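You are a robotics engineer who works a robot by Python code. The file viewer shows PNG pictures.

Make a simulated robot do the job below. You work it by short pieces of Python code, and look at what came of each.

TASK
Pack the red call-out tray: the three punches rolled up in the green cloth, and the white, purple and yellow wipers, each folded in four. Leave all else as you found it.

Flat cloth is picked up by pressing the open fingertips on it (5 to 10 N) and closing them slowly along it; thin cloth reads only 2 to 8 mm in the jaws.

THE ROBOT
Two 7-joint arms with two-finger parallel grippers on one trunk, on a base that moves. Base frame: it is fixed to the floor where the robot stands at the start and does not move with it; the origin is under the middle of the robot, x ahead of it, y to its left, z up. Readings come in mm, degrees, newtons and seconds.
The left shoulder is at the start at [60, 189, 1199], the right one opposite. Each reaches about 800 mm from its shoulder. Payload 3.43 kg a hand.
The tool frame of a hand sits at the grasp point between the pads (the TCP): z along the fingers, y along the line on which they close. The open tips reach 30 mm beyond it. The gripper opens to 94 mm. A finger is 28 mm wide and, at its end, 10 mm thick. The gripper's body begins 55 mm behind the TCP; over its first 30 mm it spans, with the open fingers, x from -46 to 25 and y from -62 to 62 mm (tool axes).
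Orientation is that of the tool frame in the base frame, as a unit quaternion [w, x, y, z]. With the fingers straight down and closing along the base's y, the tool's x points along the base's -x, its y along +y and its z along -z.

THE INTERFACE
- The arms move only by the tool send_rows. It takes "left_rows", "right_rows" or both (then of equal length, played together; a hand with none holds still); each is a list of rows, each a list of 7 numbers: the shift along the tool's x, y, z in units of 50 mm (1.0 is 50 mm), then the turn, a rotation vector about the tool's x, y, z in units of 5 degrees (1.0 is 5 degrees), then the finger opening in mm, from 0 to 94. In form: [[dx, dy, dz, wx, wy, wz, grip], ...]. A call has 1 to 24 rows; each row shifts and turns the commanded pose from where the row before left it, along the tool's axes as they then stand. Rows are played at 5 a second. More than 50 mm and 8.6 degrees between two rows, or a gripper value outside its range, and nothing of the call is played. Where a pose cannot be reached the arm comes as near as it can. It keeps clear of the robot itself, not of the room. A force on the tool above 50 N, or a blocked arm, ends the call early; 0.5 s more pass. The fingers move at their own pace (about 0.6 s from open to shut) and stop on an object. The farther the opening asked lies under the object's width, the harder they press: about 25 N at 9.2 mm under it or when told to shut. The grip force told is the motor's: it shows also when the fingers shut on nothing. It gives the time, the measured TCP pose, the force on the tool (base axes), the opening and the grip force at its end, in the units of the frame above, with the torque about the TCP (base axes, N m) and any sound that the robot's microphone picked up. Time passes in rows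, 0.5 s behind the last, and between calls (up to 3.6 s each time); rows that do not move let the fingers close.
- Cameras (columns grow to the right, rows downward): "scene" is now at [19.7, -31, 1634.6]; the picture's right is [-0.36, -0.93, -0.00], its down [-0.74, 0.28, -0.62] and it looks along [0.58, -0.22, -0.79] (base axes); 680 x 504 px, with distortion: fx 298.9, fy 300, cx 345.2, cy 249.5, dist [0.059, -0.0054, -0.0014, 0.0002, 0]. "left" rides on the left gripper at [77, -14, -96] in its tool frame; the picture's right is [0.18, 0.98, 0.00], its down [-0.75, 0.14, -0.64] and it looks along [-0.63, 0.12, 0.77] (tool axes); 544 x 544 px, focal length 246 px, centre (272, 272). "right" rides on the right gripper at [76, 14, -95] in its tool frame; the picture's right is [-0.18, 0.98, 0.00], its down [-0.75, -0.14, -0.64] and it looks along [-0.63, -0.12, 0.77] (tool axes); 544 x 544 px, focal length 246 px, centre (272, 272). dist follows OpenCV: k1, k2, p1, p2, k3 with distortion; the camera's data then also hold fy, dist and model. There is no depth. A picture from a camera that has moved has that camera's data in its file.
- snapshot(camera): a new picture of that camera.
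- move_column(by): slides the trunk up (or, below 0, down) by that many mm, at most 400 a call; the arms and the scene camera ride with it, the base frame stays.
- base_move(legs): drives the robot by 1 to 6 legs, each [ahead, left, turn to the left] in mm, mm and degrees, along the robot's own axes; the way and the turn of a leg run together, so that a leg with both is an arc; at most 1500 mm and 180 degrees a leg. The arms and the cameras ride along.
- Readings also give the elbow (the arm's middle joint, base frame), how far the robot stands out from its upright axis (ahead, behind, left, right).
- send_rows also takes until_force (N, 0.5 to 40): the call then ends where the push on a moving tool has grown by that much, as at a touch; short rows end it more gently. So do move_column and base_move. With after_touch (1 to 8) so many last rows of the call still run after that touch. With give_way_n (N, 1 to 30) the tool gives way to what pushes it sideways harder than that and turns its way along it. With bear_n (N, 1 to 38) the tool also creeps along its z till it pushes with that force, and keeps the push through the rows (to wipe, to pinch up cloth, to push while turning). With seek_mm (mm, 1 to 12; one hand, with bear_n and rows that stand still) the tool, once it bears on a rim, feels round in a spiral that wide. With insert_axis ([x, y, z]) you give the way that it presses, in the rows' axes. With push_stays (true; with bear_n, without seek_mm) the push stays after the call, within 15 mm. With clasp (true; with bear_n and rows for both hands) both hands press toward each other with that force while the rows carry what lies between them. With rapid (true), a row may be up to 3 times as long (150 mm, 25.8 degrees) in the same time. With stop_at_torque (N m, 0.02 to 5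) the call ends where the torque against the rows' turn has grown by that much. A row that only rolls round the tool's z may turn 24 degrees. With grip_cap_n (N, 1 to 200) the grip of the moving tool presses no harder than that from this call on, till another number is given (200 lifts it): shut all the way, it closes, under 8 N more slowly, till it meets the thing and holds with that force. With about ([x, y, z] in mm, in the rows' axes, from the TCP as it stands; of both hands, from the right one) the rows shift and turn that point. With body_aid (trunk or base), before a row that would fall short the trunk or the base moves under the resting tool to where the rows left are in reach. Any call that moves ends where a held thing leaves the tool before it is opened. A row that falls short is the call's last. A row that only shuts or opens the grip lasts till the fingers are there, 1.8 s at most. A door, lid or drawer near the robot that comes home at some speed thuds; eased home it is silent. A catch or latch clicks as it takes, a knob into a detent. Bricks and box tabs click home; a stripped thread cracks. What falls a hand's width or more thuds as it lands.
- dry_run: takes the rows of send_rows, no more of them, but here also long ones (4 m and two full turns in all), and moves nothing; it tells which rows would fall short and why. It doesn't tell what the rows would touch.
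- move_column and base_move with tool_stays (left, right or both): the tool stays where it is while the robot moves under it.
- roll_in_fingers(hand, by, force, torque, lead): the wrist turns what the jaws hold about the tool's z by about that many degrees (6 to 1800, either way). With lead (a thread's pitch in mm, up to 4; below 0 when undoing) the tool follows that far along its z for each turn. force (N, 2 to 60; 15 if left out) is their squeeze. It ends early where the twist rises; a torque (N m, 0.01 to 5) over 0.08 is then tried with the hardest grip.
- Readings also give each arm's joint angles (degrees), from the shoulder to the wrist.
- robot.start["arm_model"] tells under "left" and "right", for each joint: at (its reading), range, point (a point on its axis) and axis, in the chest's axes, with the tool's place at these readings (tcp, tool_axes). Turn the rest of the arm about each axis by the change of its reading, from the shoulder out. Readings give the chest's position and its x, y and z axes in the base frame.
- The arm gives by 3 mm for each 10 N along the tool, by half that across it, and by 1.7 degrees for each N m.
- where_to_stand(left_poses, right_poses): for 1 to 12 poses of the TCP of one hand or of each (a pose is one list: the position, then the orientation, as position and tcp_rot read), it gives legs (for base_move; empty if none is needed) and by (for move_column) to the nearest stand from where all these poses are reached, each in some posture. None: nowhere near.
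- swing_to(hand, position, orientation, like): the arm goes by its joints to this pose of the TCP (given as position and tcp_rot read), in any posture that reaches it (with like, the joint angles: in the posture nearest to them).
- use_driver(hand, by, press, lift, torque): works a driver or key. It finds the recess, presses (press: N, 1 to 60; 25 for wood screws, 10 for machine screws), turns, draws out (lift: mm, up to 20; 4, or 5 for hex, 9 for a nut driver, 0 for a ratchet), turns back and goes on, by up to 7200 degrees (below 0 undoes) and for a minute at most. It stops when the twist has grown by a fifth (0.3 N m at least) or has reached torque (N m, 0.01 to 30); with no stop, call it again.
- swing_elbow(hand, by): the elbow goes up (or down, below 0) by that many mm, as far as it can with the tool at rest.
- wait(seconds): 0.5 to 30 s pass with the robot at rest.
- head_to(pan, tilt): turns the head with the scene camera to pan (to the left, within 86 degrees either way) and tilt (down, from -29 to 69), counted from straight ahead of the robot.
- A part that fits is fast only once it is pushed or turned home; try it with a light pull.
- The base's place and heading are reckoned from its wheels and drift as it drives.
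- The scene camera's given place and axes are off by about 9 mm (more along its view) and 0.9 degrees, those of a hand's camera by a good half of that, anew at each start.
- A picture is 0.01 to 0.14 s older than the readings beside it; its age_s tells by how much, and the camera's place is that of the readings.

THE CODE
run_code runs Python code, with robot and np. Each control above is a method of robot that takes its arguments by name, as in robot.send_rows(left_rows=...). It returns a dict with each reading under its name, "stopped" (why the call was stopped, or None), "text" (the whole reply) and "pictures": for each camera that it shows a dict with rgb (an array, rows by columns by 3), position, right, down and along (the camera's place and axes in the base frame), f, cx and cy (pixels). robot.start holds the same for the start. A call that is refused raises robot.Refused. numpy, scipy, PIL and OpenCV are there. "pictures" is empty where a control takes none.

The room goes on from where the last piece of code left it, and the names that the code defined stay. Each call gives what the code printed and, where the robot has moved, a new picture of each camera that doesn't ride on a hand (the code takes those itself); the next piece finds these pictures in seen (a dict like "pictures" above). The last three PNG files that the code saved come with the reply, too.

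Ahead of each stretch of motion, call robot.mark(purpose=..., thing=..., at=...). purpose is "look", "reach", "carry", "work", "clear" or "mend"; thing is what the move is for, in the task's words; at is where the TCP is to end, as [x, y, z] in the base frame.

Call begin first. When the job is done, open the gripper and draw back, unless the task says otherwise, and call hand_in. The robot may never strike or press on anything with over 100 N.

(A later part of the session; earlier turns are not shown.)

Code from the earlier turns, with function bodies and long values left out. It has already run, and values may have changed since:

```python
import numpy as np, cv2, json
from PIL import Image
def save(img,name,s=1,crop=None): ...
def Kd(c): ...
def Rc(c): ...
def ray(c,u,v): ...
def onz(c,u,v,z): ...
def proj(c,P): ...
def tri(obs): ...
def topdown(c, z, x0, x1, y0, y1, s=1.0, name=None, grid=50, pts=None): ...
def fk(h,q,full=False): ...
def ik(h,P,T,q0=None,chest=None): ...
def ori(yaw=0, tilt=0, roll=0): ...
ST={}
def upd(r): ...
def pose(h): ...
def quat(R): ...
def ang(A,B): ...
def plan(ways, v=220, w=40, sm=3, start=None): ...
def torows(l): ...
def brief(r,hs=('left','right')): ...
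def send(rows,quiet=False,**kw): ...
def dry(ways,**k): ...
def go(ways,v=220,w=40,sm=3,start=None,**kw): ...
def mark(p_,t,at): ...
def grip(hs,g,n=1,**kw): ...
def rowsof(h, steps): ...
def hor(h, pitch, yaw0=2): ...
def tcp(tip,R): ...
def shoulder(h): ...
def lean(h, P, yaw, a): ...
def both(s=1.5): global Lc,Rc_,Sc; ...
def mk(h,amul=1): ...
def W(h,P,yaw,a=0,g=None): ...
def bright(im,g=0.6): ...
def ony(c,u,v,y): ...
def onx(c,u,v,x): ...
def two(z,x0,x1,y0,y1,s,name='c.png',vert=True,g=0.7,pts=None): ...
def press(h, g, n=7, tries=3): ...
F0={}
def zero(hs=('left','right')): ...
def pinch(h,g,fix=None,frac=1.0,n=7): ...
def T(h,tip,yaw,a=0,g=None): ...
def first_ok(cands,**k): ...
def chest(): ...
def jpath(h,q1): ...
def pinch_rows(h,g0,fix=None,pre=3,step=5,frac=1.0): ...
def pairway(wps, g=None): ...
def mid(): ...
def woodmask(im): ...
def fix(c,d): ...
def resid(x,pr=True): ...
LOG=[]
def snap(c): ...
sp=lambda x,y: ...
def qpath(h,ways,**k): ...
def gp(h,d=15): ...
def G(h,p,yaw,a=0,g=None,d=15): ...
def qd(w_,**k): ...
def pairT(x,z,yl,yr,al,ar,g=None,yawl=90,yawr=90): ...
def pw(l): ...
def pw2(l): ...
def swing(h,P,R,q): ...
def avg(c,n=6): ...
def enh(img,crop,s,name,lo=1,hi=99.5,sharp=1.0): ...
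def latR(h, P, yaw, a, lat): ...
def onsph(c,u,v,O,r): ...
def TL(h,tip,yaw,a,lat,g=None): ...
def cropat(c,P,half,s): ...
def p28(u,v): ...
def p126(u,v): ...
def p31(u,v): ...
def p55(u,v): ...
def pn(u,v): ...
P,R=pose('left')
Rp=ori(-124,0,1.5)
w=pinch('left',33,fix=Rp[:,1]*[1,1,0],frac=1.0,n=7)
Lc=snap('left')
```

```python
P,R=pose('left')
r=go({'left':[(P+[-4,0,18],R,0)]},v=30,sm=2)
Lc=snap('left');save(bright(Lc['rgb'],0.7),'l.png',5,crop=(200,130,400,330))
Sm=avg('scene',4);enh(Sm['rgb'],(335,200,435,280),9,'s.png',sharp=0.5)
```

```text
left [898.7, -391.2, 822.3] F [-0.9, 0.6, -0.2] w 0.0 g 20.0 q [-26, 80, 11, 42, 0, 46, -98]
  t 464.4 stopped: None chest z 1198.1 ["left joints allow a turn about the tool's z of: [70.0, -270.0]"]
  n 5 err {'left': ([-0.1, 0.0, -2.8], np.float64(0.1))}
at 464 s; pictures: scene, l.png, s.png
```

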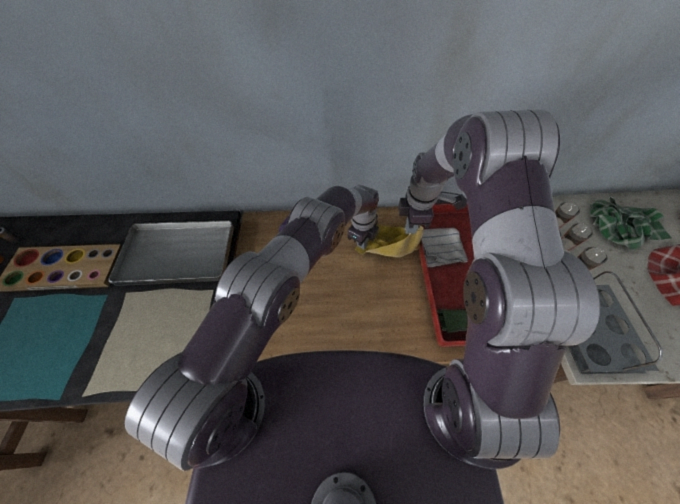

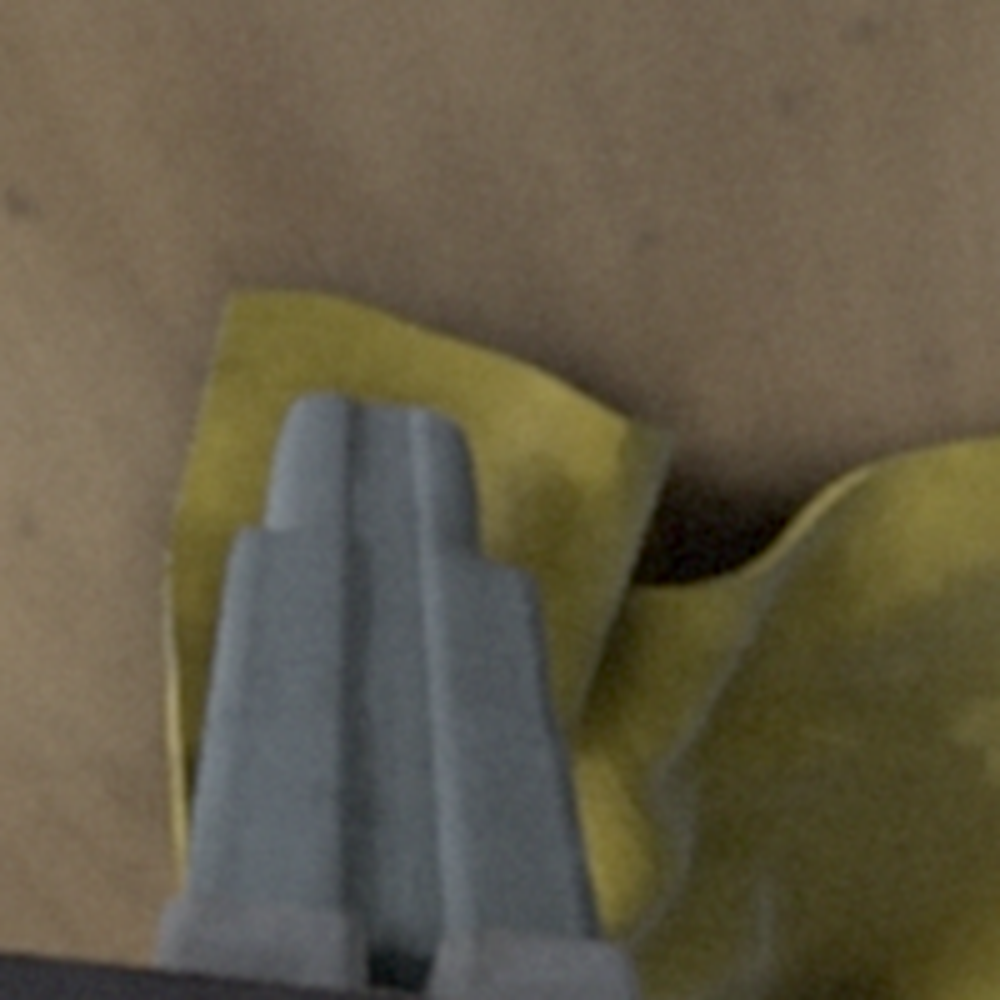

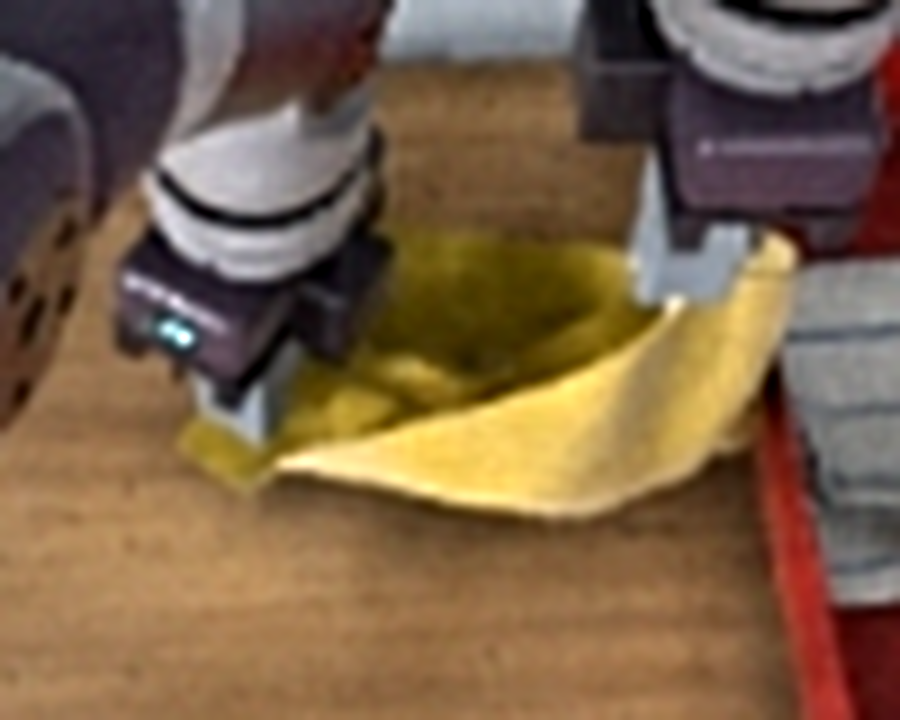

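```python
c0=onz(Lc,247,188.6,781);c1=onz(Lc,235,232,781);print(c0,c1)
e=(c1-c0)[:2];e/=np.linalg.norm(e);n=np.array([-e[1],e[0]]);print(e,n)
yaw=np.degrees(np.arctan2(n[1],n[0]))-90;print(yaw)
cen=c0[:2]+13*e+(6+12)*n;print(cen)
Rp=ori(yaw)
r=go({'left':[(tcp([*cen,797],Rp),Rp,25),(tcp([*cen,781],Rp),Rp,25)]},v=[30,50],sm=2)
zero(['left'])
w=pinch('left',25,fix=None,n=7);print(w)
Lc=snap('left');save(bright(Lc['rgb'],0.7),'l.png',5,crop=(200,130,400,330))
```

```text
[ 897.30972839 -363.23019585  781.        ] [ 877.73682524 -385.03445387  781.        ]
[-0.66800386 -0.7441578 ] [ 0.7441578  -0.66800386]
-131.9131884267738
[ 902.02051862 -384.92831686]
  left [902.0, -385.4, 810.9] F [-1.0, 0.6, -0.5] w 25.3 g 0.0 q [-25, 86, 8, 37, 0, 50, -106]
  t 465.8 stopped: None chest z 1198.2 ["left joints allow a turn about the tool's z of: [60.0, -280.0]"]
  n 5 err {'left': ([-0.0, -0.5, -0.1], np.float64(0.2))}
  left [903.0, -385.1, 807.3] F [-1.7, 0.6, 7.2] w 24.9 g 0.0 q [-25, 87, 7, 35, 0, 51, -106]
  t 467.4 stopped: None chest z 1198.3 ["left joints allow a turn about the tool's z of: [60.0, -280.0]"]
  left [902.8, -384.8, 807.4] F [-1.0, 0.8, 6.8] w 0.0 g 19.1 q [-25, 86, 8, 36, 0, 49, -106]
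  t 469.3 stopped: None chest z 1198.3 ["left joints allow a turn about the tool's z of: [60.0, -280.0]"]
0.0
at 469 s; pictures: scene, l.png
```

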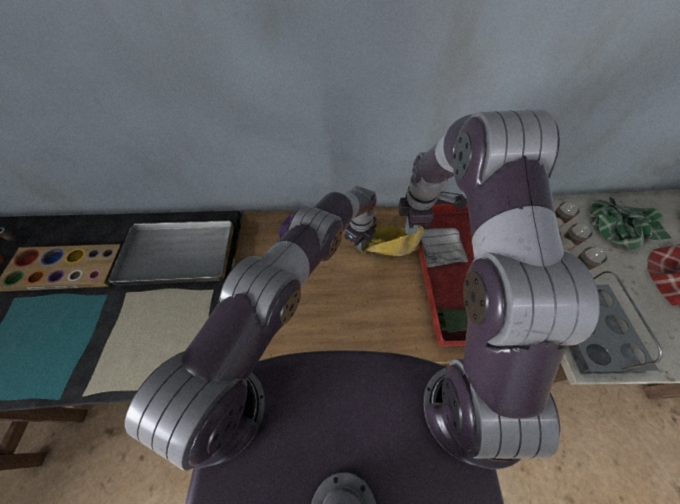

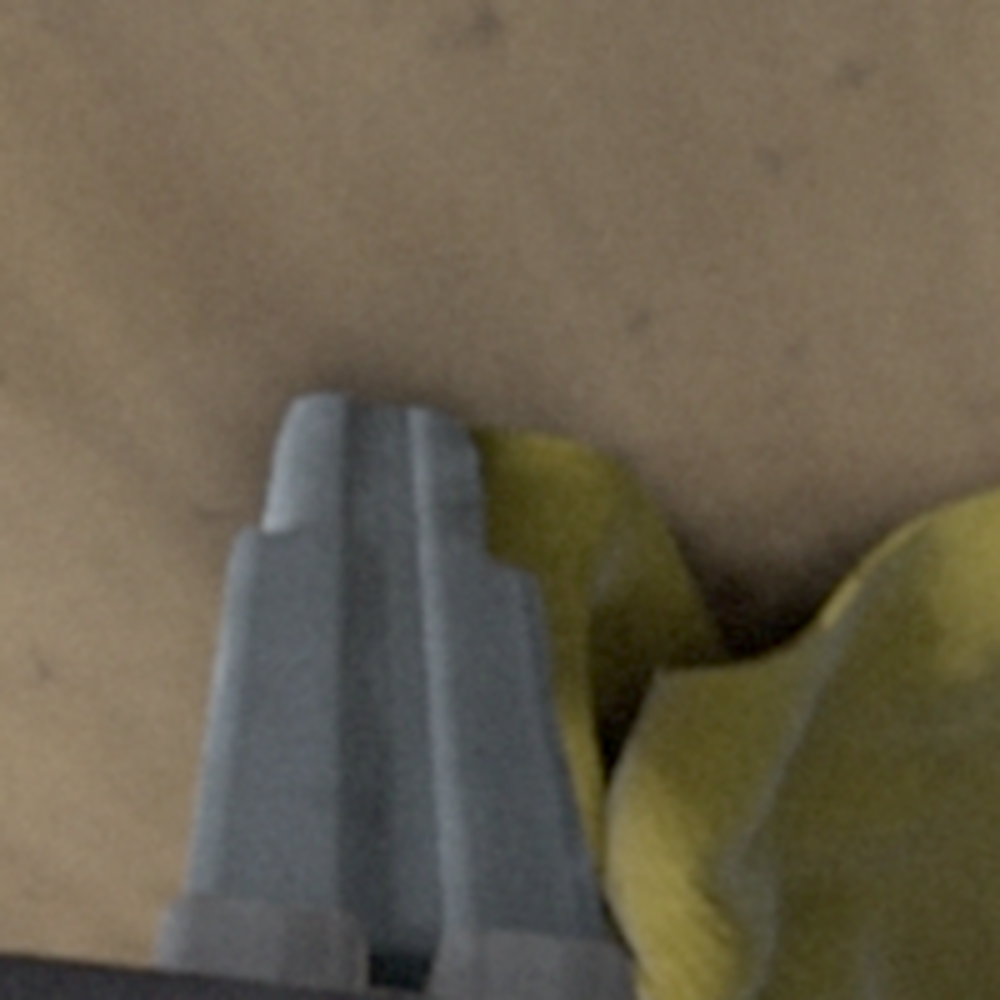

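```python
print(ST['left_torque'],ST['left_ft_force'])
P,R=pose('left')
r=go({'left':[(P+[0,0,12],R,0),(P+[-4,0,30],R,28)]},v=50,sm=2)
print(ST['left_torque'],ST['left_ft_force'])
Lc=snap('left');save(bright(Lc['rgb'],0.7),'l.png',4,crop=(170,100,440,330))
topdown(dict(Lc,rgb=bright(Lc['rgb'],0.7)),781,840,980,-470,-330,6,'d.png',grid=20,pts=[gp('left',30)])
```

```text
[-0.06, -0.06, 0.0] [-1.0, 0.8, 6.8]
  left [898.2, -384.8, 833.4] F [-0.8, 0.6, -0.4] w 28.4 g 0.1 q [-25, 79, 11, 42, 0, 48, -106]
  t 470.6 stopped: None chest z 1198.1 ["left joints allow a turn about the tool's z of: [60.0, -280.0]"]
  n 5 err {'left': ([-0.6, 0.0, -4.0], np.float64(0.2))}
[-0.07, -0.11, 0.0] [-0.8, 0.6, -0.4]
at 471 s; pictures: scene, l.png, d.png
```

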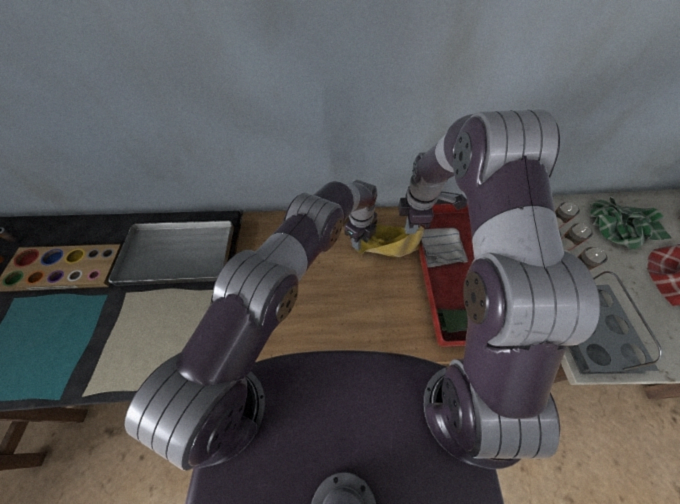

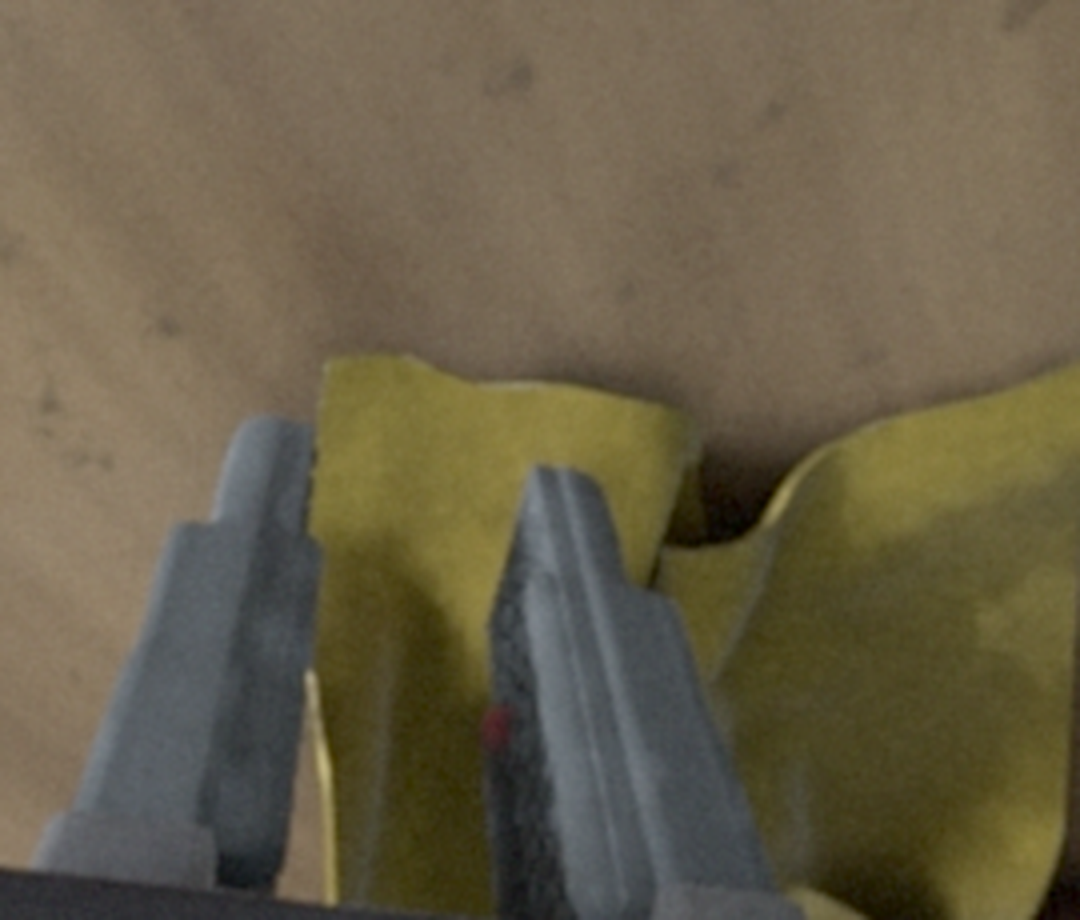

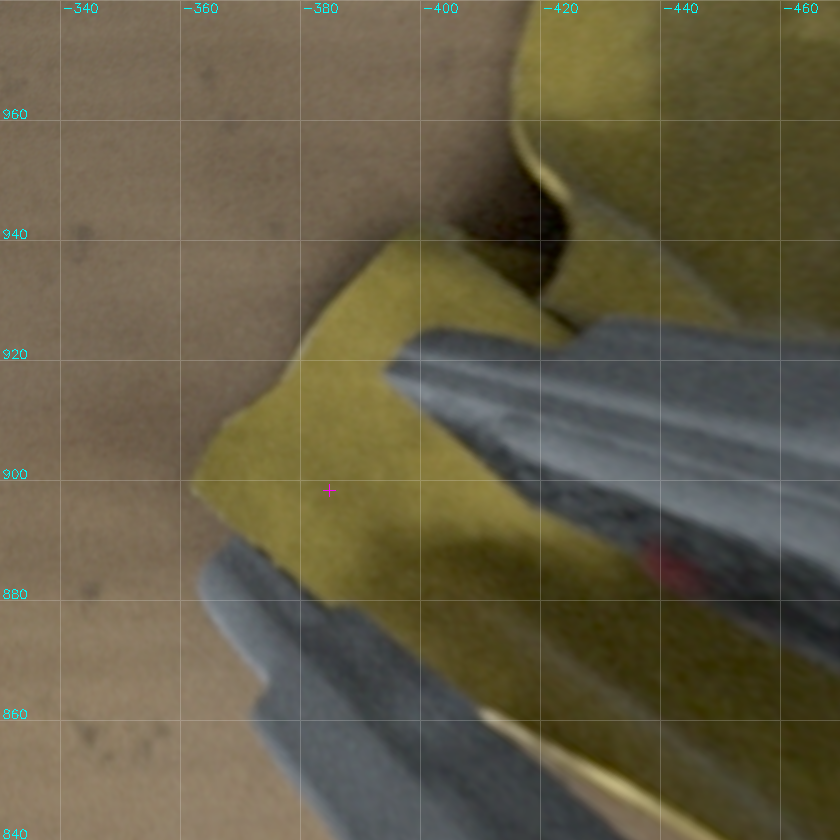

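```python
c0=np.array([899,-362.]);e=np.array([-0.69,-0.72]);n=np.array([0.72,-0.69])
cen=c0+21*e+(5+14)*n;print(cen)
Rp=ori(-133,0,-0.5)
r=go({'left':[(tcp([*cen,781],Rp),Rp,28)]},v=50,sm=2)
zero(['left']);tq0=np.array(ST['left_torque'])
press('left',28,8);dF=np.array(ST['left_ft_force'])-F0['left'];dT=np.array(ST['left_torque'])-tq0
print('centre of pressure',Rp.T@np.array([-dT[1],dT[0],0])/dF[2]*1000)
r=send({'left':pinch_rows('left',28,None,pre=0)},bear_n=8)
Lc=snap('left');save(bright(Lc['rgb'],0.7),'d.png',5,crop=(200,130,400,330))
P,R=pose('left')
r=go({'left':[(P+[-8,-3,40],R,0)]},v=45,sm=2)
Lc=snap('left');save(bright(Lc['rgb'],0.7),'l.png',4,crop=(170,100,440,330))
```

```text
[ 898.19 -390.23]
  left [898.3, -390.5, 812.1] F [-0.7, 0.5, -0.4] w 28.4 g 0.0 q [-26, 85, 8, 37, 0, 50, -106]
  t 471.7 stopped: None chest z 1198.1 ["left joints allow a turn about the tool's z of: [60.0, -280.0]"]
  n 4 err {'left': ([-0.1, -0.1, 1.1], np.float64(0.2))}
  left [899.1, -391.1, 807.4] F [-3.6, 1.8, 11.0] w 28.2 g 0.0 q [-26, 88, 6, 35, 0, 51, -106]
  t 472.9 stopped: None chest z 1198.0 ["left joints allow a turn about the tool's z of: [60.0, -280.0]"]
centre of pressure [-2.65274166  4.87235619 -0.04252041]
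  left [899.2, -391.3, 807.5] F [-0.1, -0.2, 8.5] w 0.0 g 19.6 q [-26, 87, 7, 36, 0, 50, -106]
  t 475.3 stopped: None chest z 1198.1 ["left joints allow a turn about the tool's z of: [60.0, -280.0]"]
  left [890.2, -393.6, 844.2] F [-0.6, 0.7, -0.2] w 0.0 g 19.3 q [-27, 76, 12, 44, 0, 48, -106]
  t 477.0 stopped: None chest z 1198.1 ["left joints allow a turn about the tool's z of: [60.0, -270.0]"]
  n 6 err {'left': ([-1.0, 0.7, -3.3], np.float64(0.3))}
at 477 s; pictures: scene, d.png, l.png
```

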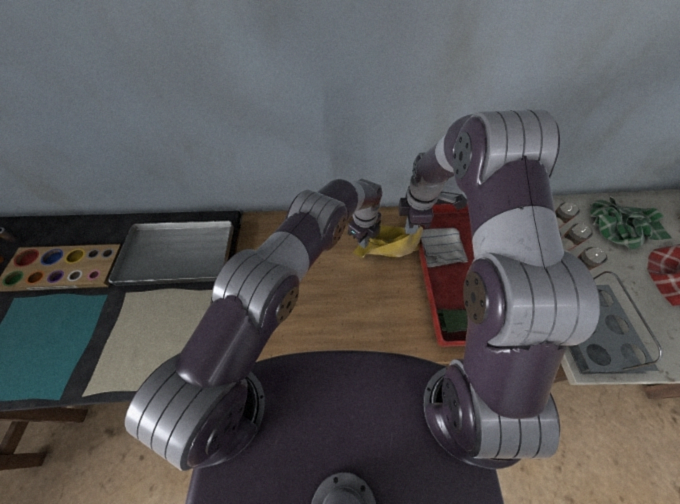

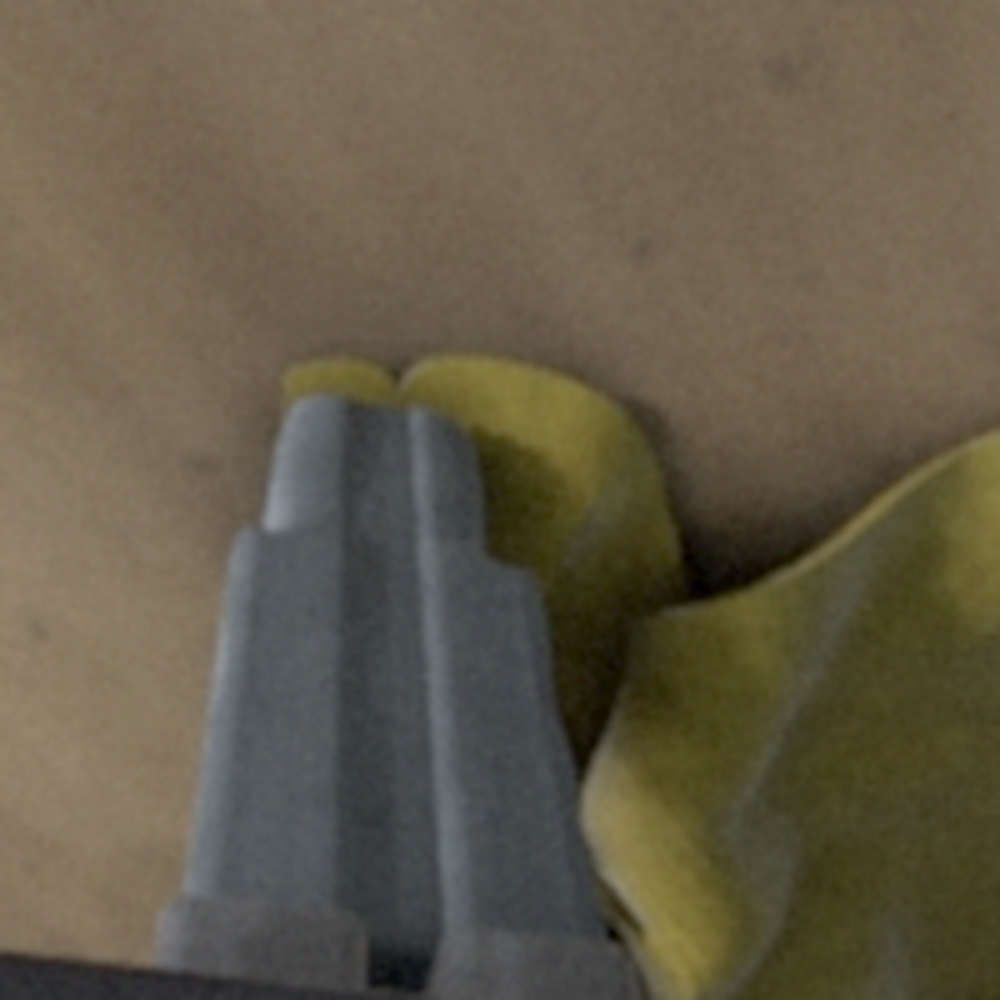

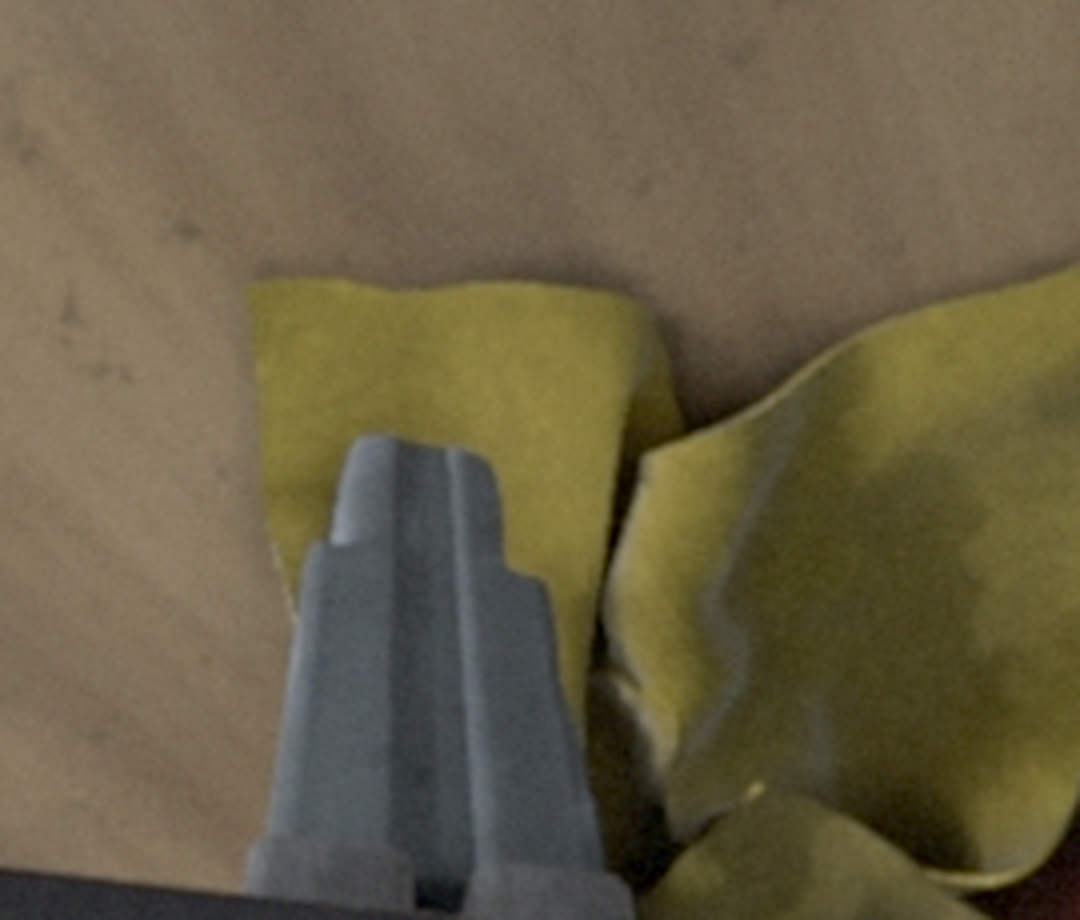

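```python
import inspect
print(pose('left'),pose('right'))
both(2)
```

```text
(array([ 890.2, -393.6,  844.2]), array([[ 6.81625021e-01,  7.31669516e-01, -6.85924548e-03],
       [ 7.31701513e-01, -6.81601024e-01,  5.73936867e-03],
       [-4.75947646e-04, -8.93101759e-03, -9.99960004e-01]])) (array([ 849.3, -520.8,  977.6]), array([[ 0.00272832, -0.99890727,  0.04665638],
       [-0.999987  , -0.00292627, -0.00417496],
       [ 0.00430693, -0.04664439, -0.99890227]]))
at 477 s; pictures: l.png, r.png
```

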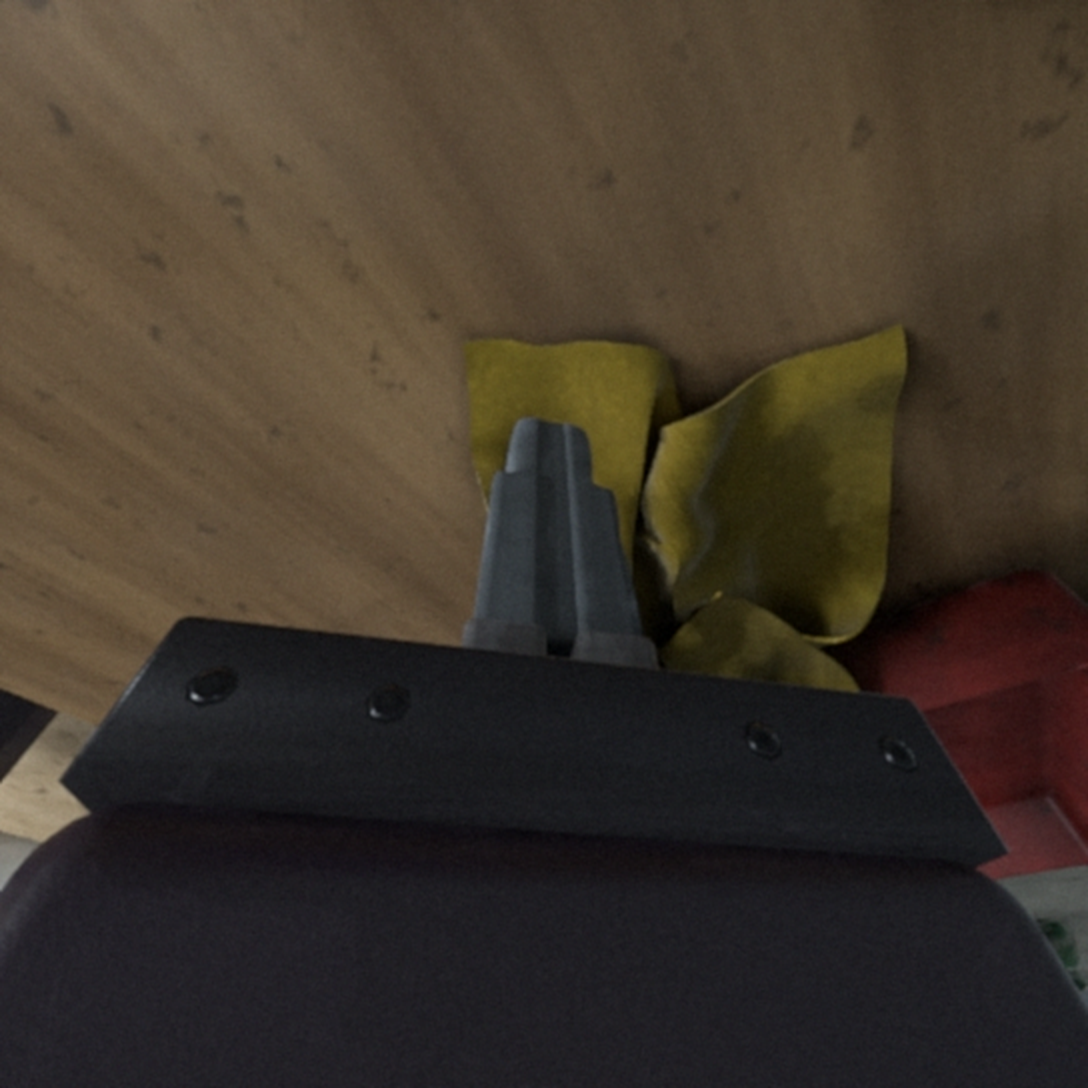

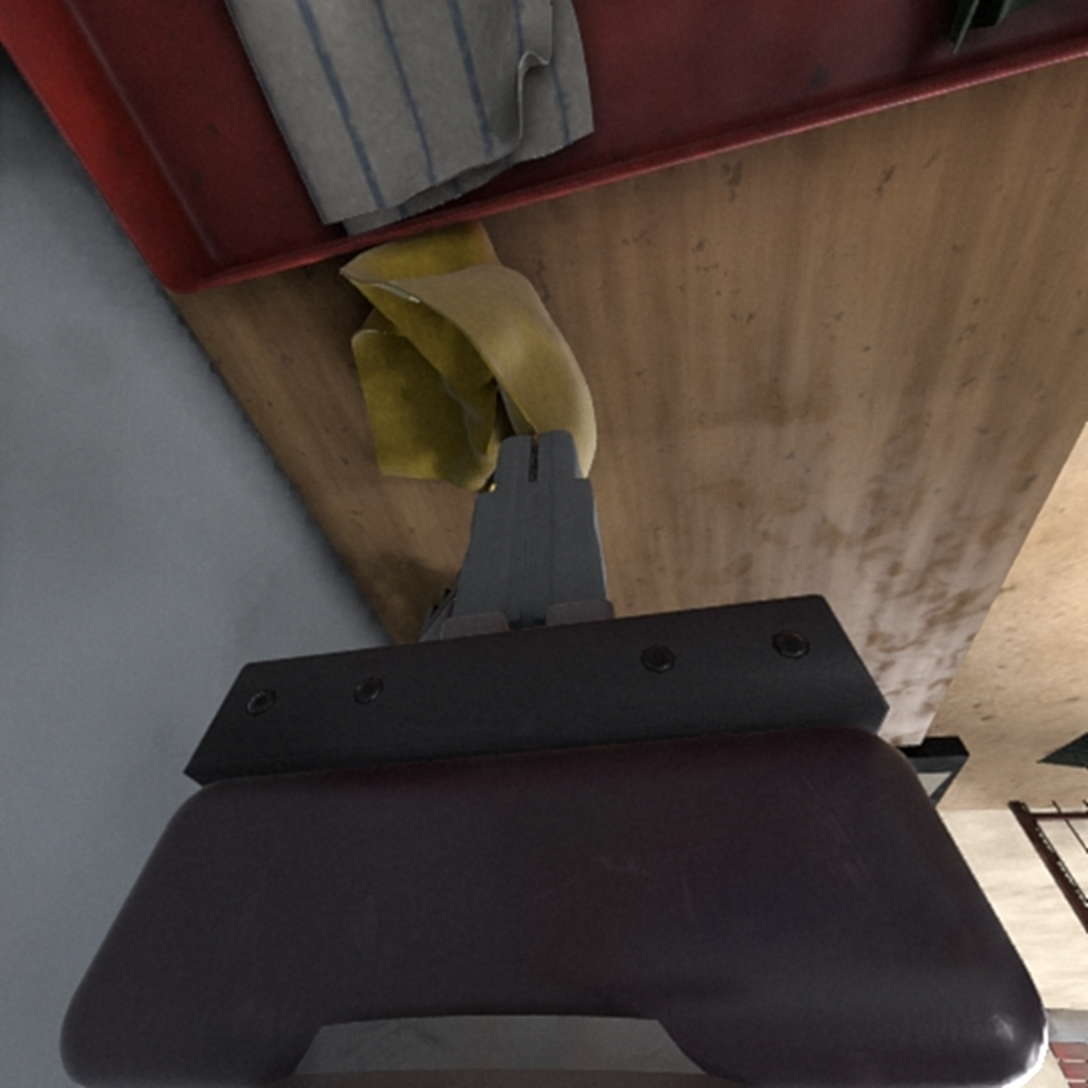

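```python
save(Sc['rgb'],'s.png',2)
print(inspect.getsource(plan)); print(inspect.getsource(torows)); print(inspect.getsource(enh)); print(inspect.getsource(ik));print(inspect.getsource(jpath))
print(type(LOG),len(LOG)); print(LOG[-1] if not isinstance(LOG,dict) else '')
print(ST.keys())
```

```text
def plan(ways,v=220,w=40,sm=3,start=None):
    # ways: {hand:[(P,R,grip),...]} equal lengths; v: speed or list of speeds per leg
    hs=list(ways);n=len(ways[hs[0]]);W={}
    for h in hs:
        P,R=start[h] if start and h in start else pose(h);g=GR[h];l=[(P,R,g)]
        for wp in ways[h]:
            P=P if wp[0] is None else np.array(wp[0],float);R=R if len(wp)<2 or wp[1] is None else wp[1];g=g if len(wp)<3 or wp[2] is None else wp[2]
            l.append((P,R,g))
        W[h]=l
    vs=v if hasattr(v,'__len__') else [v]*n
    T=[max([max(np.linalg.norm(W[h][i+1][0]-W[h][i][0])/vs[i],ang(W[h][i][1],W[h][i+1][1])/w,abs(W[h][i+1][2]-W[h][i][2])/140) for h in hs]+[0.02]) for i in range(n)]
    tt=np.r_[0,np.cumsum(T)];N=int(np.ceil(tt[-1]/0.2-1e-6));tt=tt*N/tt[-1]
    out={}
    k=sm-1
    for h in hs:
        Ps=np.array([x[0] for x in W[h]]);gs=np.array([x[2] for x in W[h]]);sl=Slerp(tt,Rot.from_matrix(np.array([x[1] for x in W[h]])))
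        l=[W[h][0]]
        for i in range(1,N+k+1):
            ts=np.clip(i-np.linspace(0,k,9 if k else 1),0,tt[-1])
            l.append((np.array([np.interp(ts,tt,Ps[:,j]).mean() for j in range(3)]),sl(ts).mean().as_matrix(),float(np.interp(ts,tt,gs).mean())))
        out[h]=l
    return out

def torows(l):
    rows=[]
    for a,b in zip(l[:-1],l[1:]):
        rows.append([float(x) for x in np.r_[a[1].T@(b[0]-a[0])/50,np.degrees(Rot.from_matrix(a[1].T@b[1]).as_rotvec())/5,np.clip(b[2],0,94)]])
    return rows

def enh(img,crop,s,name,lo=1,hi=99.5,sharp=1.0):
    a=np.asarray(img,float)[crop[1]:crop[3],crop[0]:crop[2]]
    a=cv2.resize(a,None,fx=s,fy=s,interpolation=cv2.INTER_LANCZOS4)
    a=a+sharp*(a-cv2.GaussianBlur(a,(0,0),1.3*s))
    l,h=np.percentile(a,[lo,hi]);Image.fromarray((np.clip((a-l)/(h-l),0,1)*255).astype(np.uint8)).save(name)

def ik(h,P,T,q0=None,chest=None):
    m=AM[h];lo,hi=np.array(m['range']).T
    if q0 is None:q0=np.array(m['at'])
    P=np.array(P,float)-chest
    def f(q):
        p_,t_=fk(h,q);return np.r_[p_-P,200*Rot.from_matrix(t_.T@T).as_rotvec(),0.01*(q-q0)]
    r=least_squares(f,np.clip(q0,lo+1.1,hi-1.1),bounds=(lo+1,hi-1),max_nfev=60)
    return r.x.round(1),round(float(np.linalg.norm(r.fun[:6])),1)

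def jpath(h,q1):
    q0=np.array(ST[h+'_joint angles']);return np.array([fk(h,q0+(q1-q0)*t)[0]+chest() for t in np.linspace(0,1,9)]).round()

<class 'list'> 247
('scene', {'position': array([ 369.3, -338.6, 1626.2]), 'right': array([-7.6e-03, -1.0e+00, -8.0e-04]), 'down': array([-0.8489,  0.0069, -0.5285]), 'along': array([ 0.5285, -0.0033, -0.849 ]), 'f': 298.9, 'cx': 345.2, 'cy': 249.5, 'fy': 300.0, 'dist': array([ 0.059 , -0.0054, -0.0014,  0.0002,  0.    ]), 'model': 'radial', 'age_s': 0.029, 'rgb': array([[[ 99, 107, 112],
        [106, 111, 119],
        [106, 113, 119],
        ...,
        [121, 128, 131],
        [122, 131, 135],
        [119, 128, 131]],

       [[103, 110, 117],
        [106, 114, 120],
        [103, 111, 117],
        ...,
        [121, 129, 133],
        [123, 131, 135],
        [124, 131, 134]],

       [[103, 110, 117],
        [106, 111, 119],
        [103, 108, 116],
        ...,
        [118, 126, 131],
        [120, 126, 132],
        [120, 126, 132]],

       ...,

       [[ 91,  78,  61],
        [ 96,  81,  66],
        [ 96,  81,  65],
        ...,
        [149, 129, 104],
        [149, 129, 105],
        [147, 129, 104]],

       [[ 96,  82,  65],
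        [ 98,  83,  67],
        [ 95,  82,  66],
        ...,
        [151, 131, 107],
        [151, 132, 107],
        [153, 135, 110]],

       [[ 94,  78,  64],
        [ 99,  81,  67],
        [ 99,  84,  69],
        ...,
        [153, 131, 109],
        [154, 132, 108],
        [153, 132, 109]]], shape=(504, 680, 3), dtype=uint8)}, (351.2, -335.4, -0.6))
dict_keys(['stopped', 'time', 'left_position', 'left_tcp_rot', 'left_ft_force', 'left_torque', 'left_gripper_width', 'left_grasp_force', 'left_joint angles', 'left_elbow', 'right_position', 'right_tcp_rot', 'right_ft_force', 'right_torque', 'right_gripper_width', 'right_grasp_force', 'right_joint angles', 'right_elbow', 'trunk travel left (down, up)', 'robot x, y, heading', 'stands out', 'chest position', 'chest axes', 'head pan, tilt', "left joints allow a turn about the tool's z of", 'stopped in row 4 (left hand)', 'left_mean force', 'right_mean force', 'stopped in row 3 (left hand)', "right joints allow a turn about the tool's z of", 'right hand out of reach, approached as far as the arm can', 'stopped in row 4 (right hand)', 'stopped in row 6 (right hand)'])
at 477 s; pictures: s.png
```

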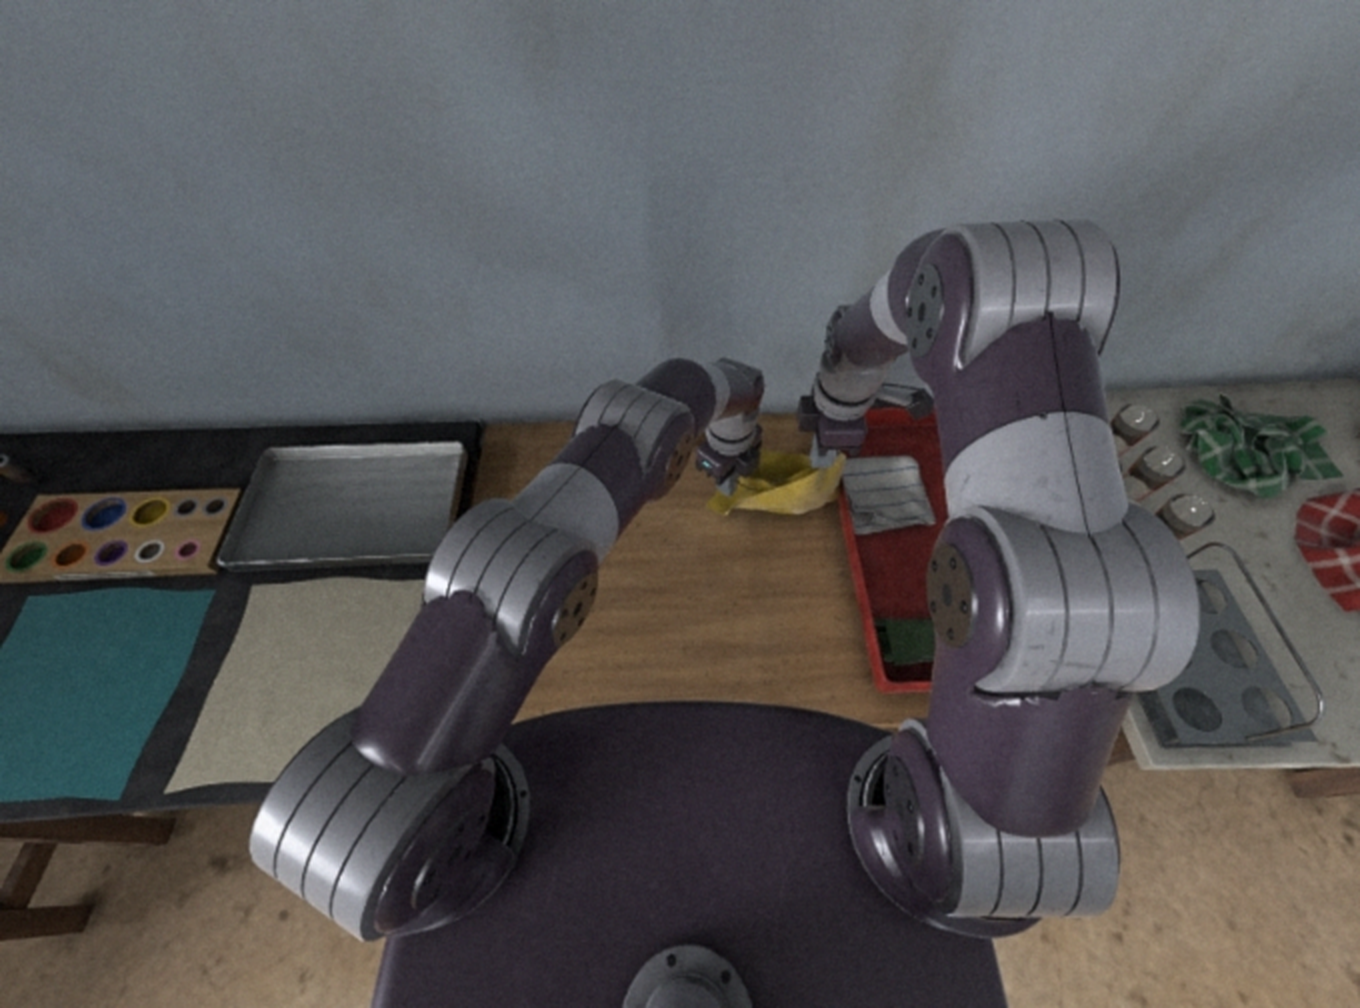

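```python
idx=[i for i,l in enumerate(LOG) if l[0]=='left'][-16:]
ims=[]
for i in idx:
    c=LOG[i][1]
    a=bright(c['rgb'],0.7)[130:330,180:380]
    a=cv2.resize(np.ascontiguousarray(a).astype(np.uint8),None,fx=1.9,fy=1.9,interpolation=cv2.INTER_CUBIC)
    cv2.putText(a,f"{i} z{c['position'][2]:.0f}",(4,16),0,.55,(255,255,255),1)
    ims.append(a)
Image.fromarray(np.vstack([np.hstack(ims[k*4:k*4+4]) for k in range(4)])).save('m.png')
```

```text
at 477 s; pictures: m.png
```

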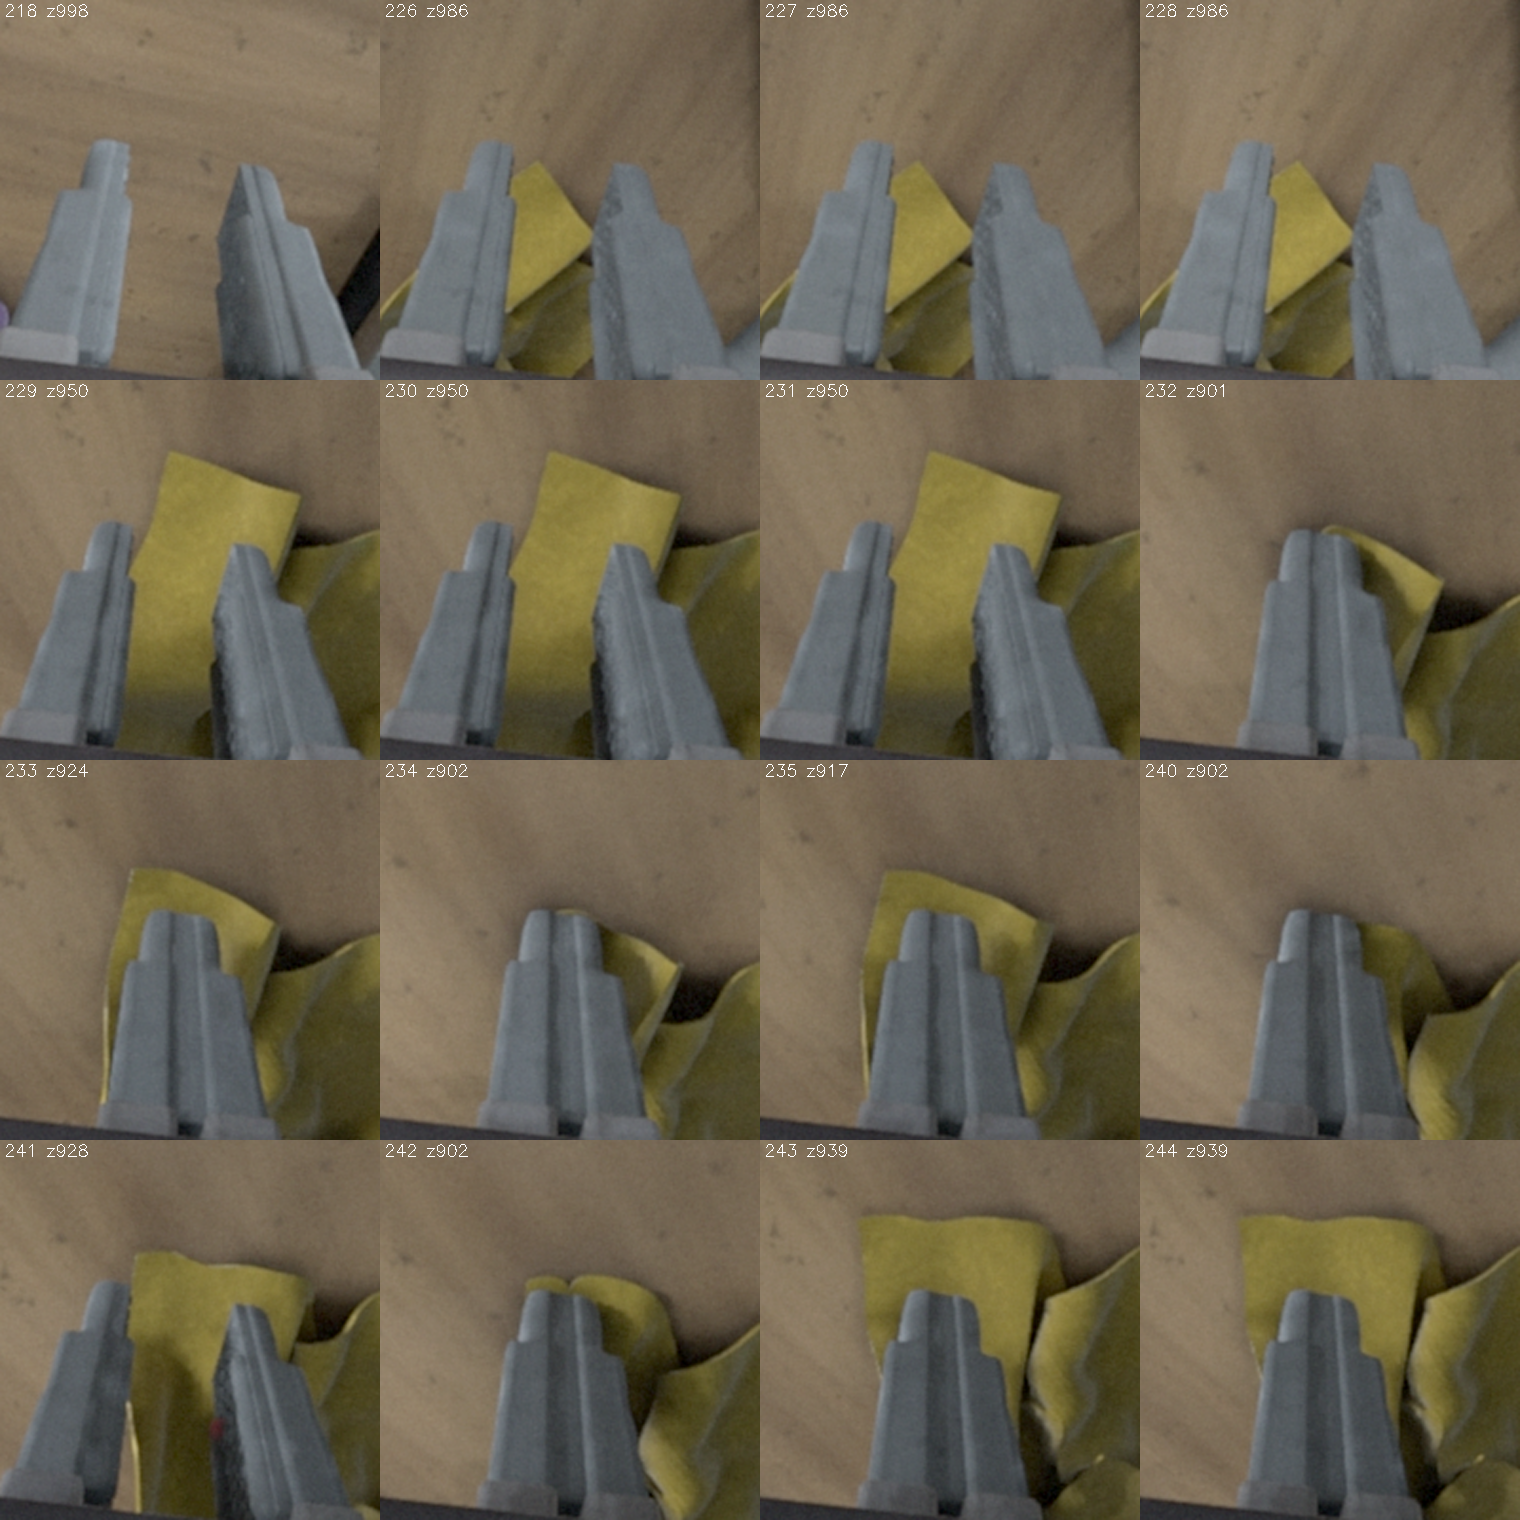

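```python
for uv in [(466,341),(560,345),(655,349),(474,470),(490,510),(648,430),(636,540),(665,428),(903,326)]:
    print(uv,onz(Lc,uv[0]/2,uv[1]/2,781).round(), onz(Lc,uv[0]/2,uv[1]/2,795).round())
topdown(dict(Lc,rgb=bright(Lc['rgb'],.7)),781,800,1050,-580,-320,3.5,'c.png',grid=25,pts=[pose('left')[0]])
enh(Sc['rgb'],(335,205,445,275),10,'s.png')
print(ST['left_joint angles'],ST['right_joint angles'])
```

```text
(466, 341) [ 885. -357.  781.] [ 889. -354.  795.]
(560, 345) [ 909. -374.  781.] [ 911. -370.  795.]
(655, 349) [ 934. -390.  781.] [ 934. -385.  795.]
(474, 470) [ 859. -395.  781.] [ 865. -389.  795.]
(490, 510) [ 853. -413.  781.] [ 860. -406.  795.]
(648, 430) [ 920. -415.  781.] [ 921. -407.  795.]
(636, 540) [ 895. -458.  781.] [ 898. -446.  795.]
(665, 428) [ 925. -417.  781.] [ 926. -409.  795.]
(903, 326) [1000. -424.  781.] [ 994. -416.  795.]
[-26.7, 76.1, 11.9, 44.5, -0.3, 47.9, -105.7] [-1.5, 32.9, 26.8, 84.1, -0.7, 33.5, -88.5]
at 477 s; pictures: c.png, s.png
```

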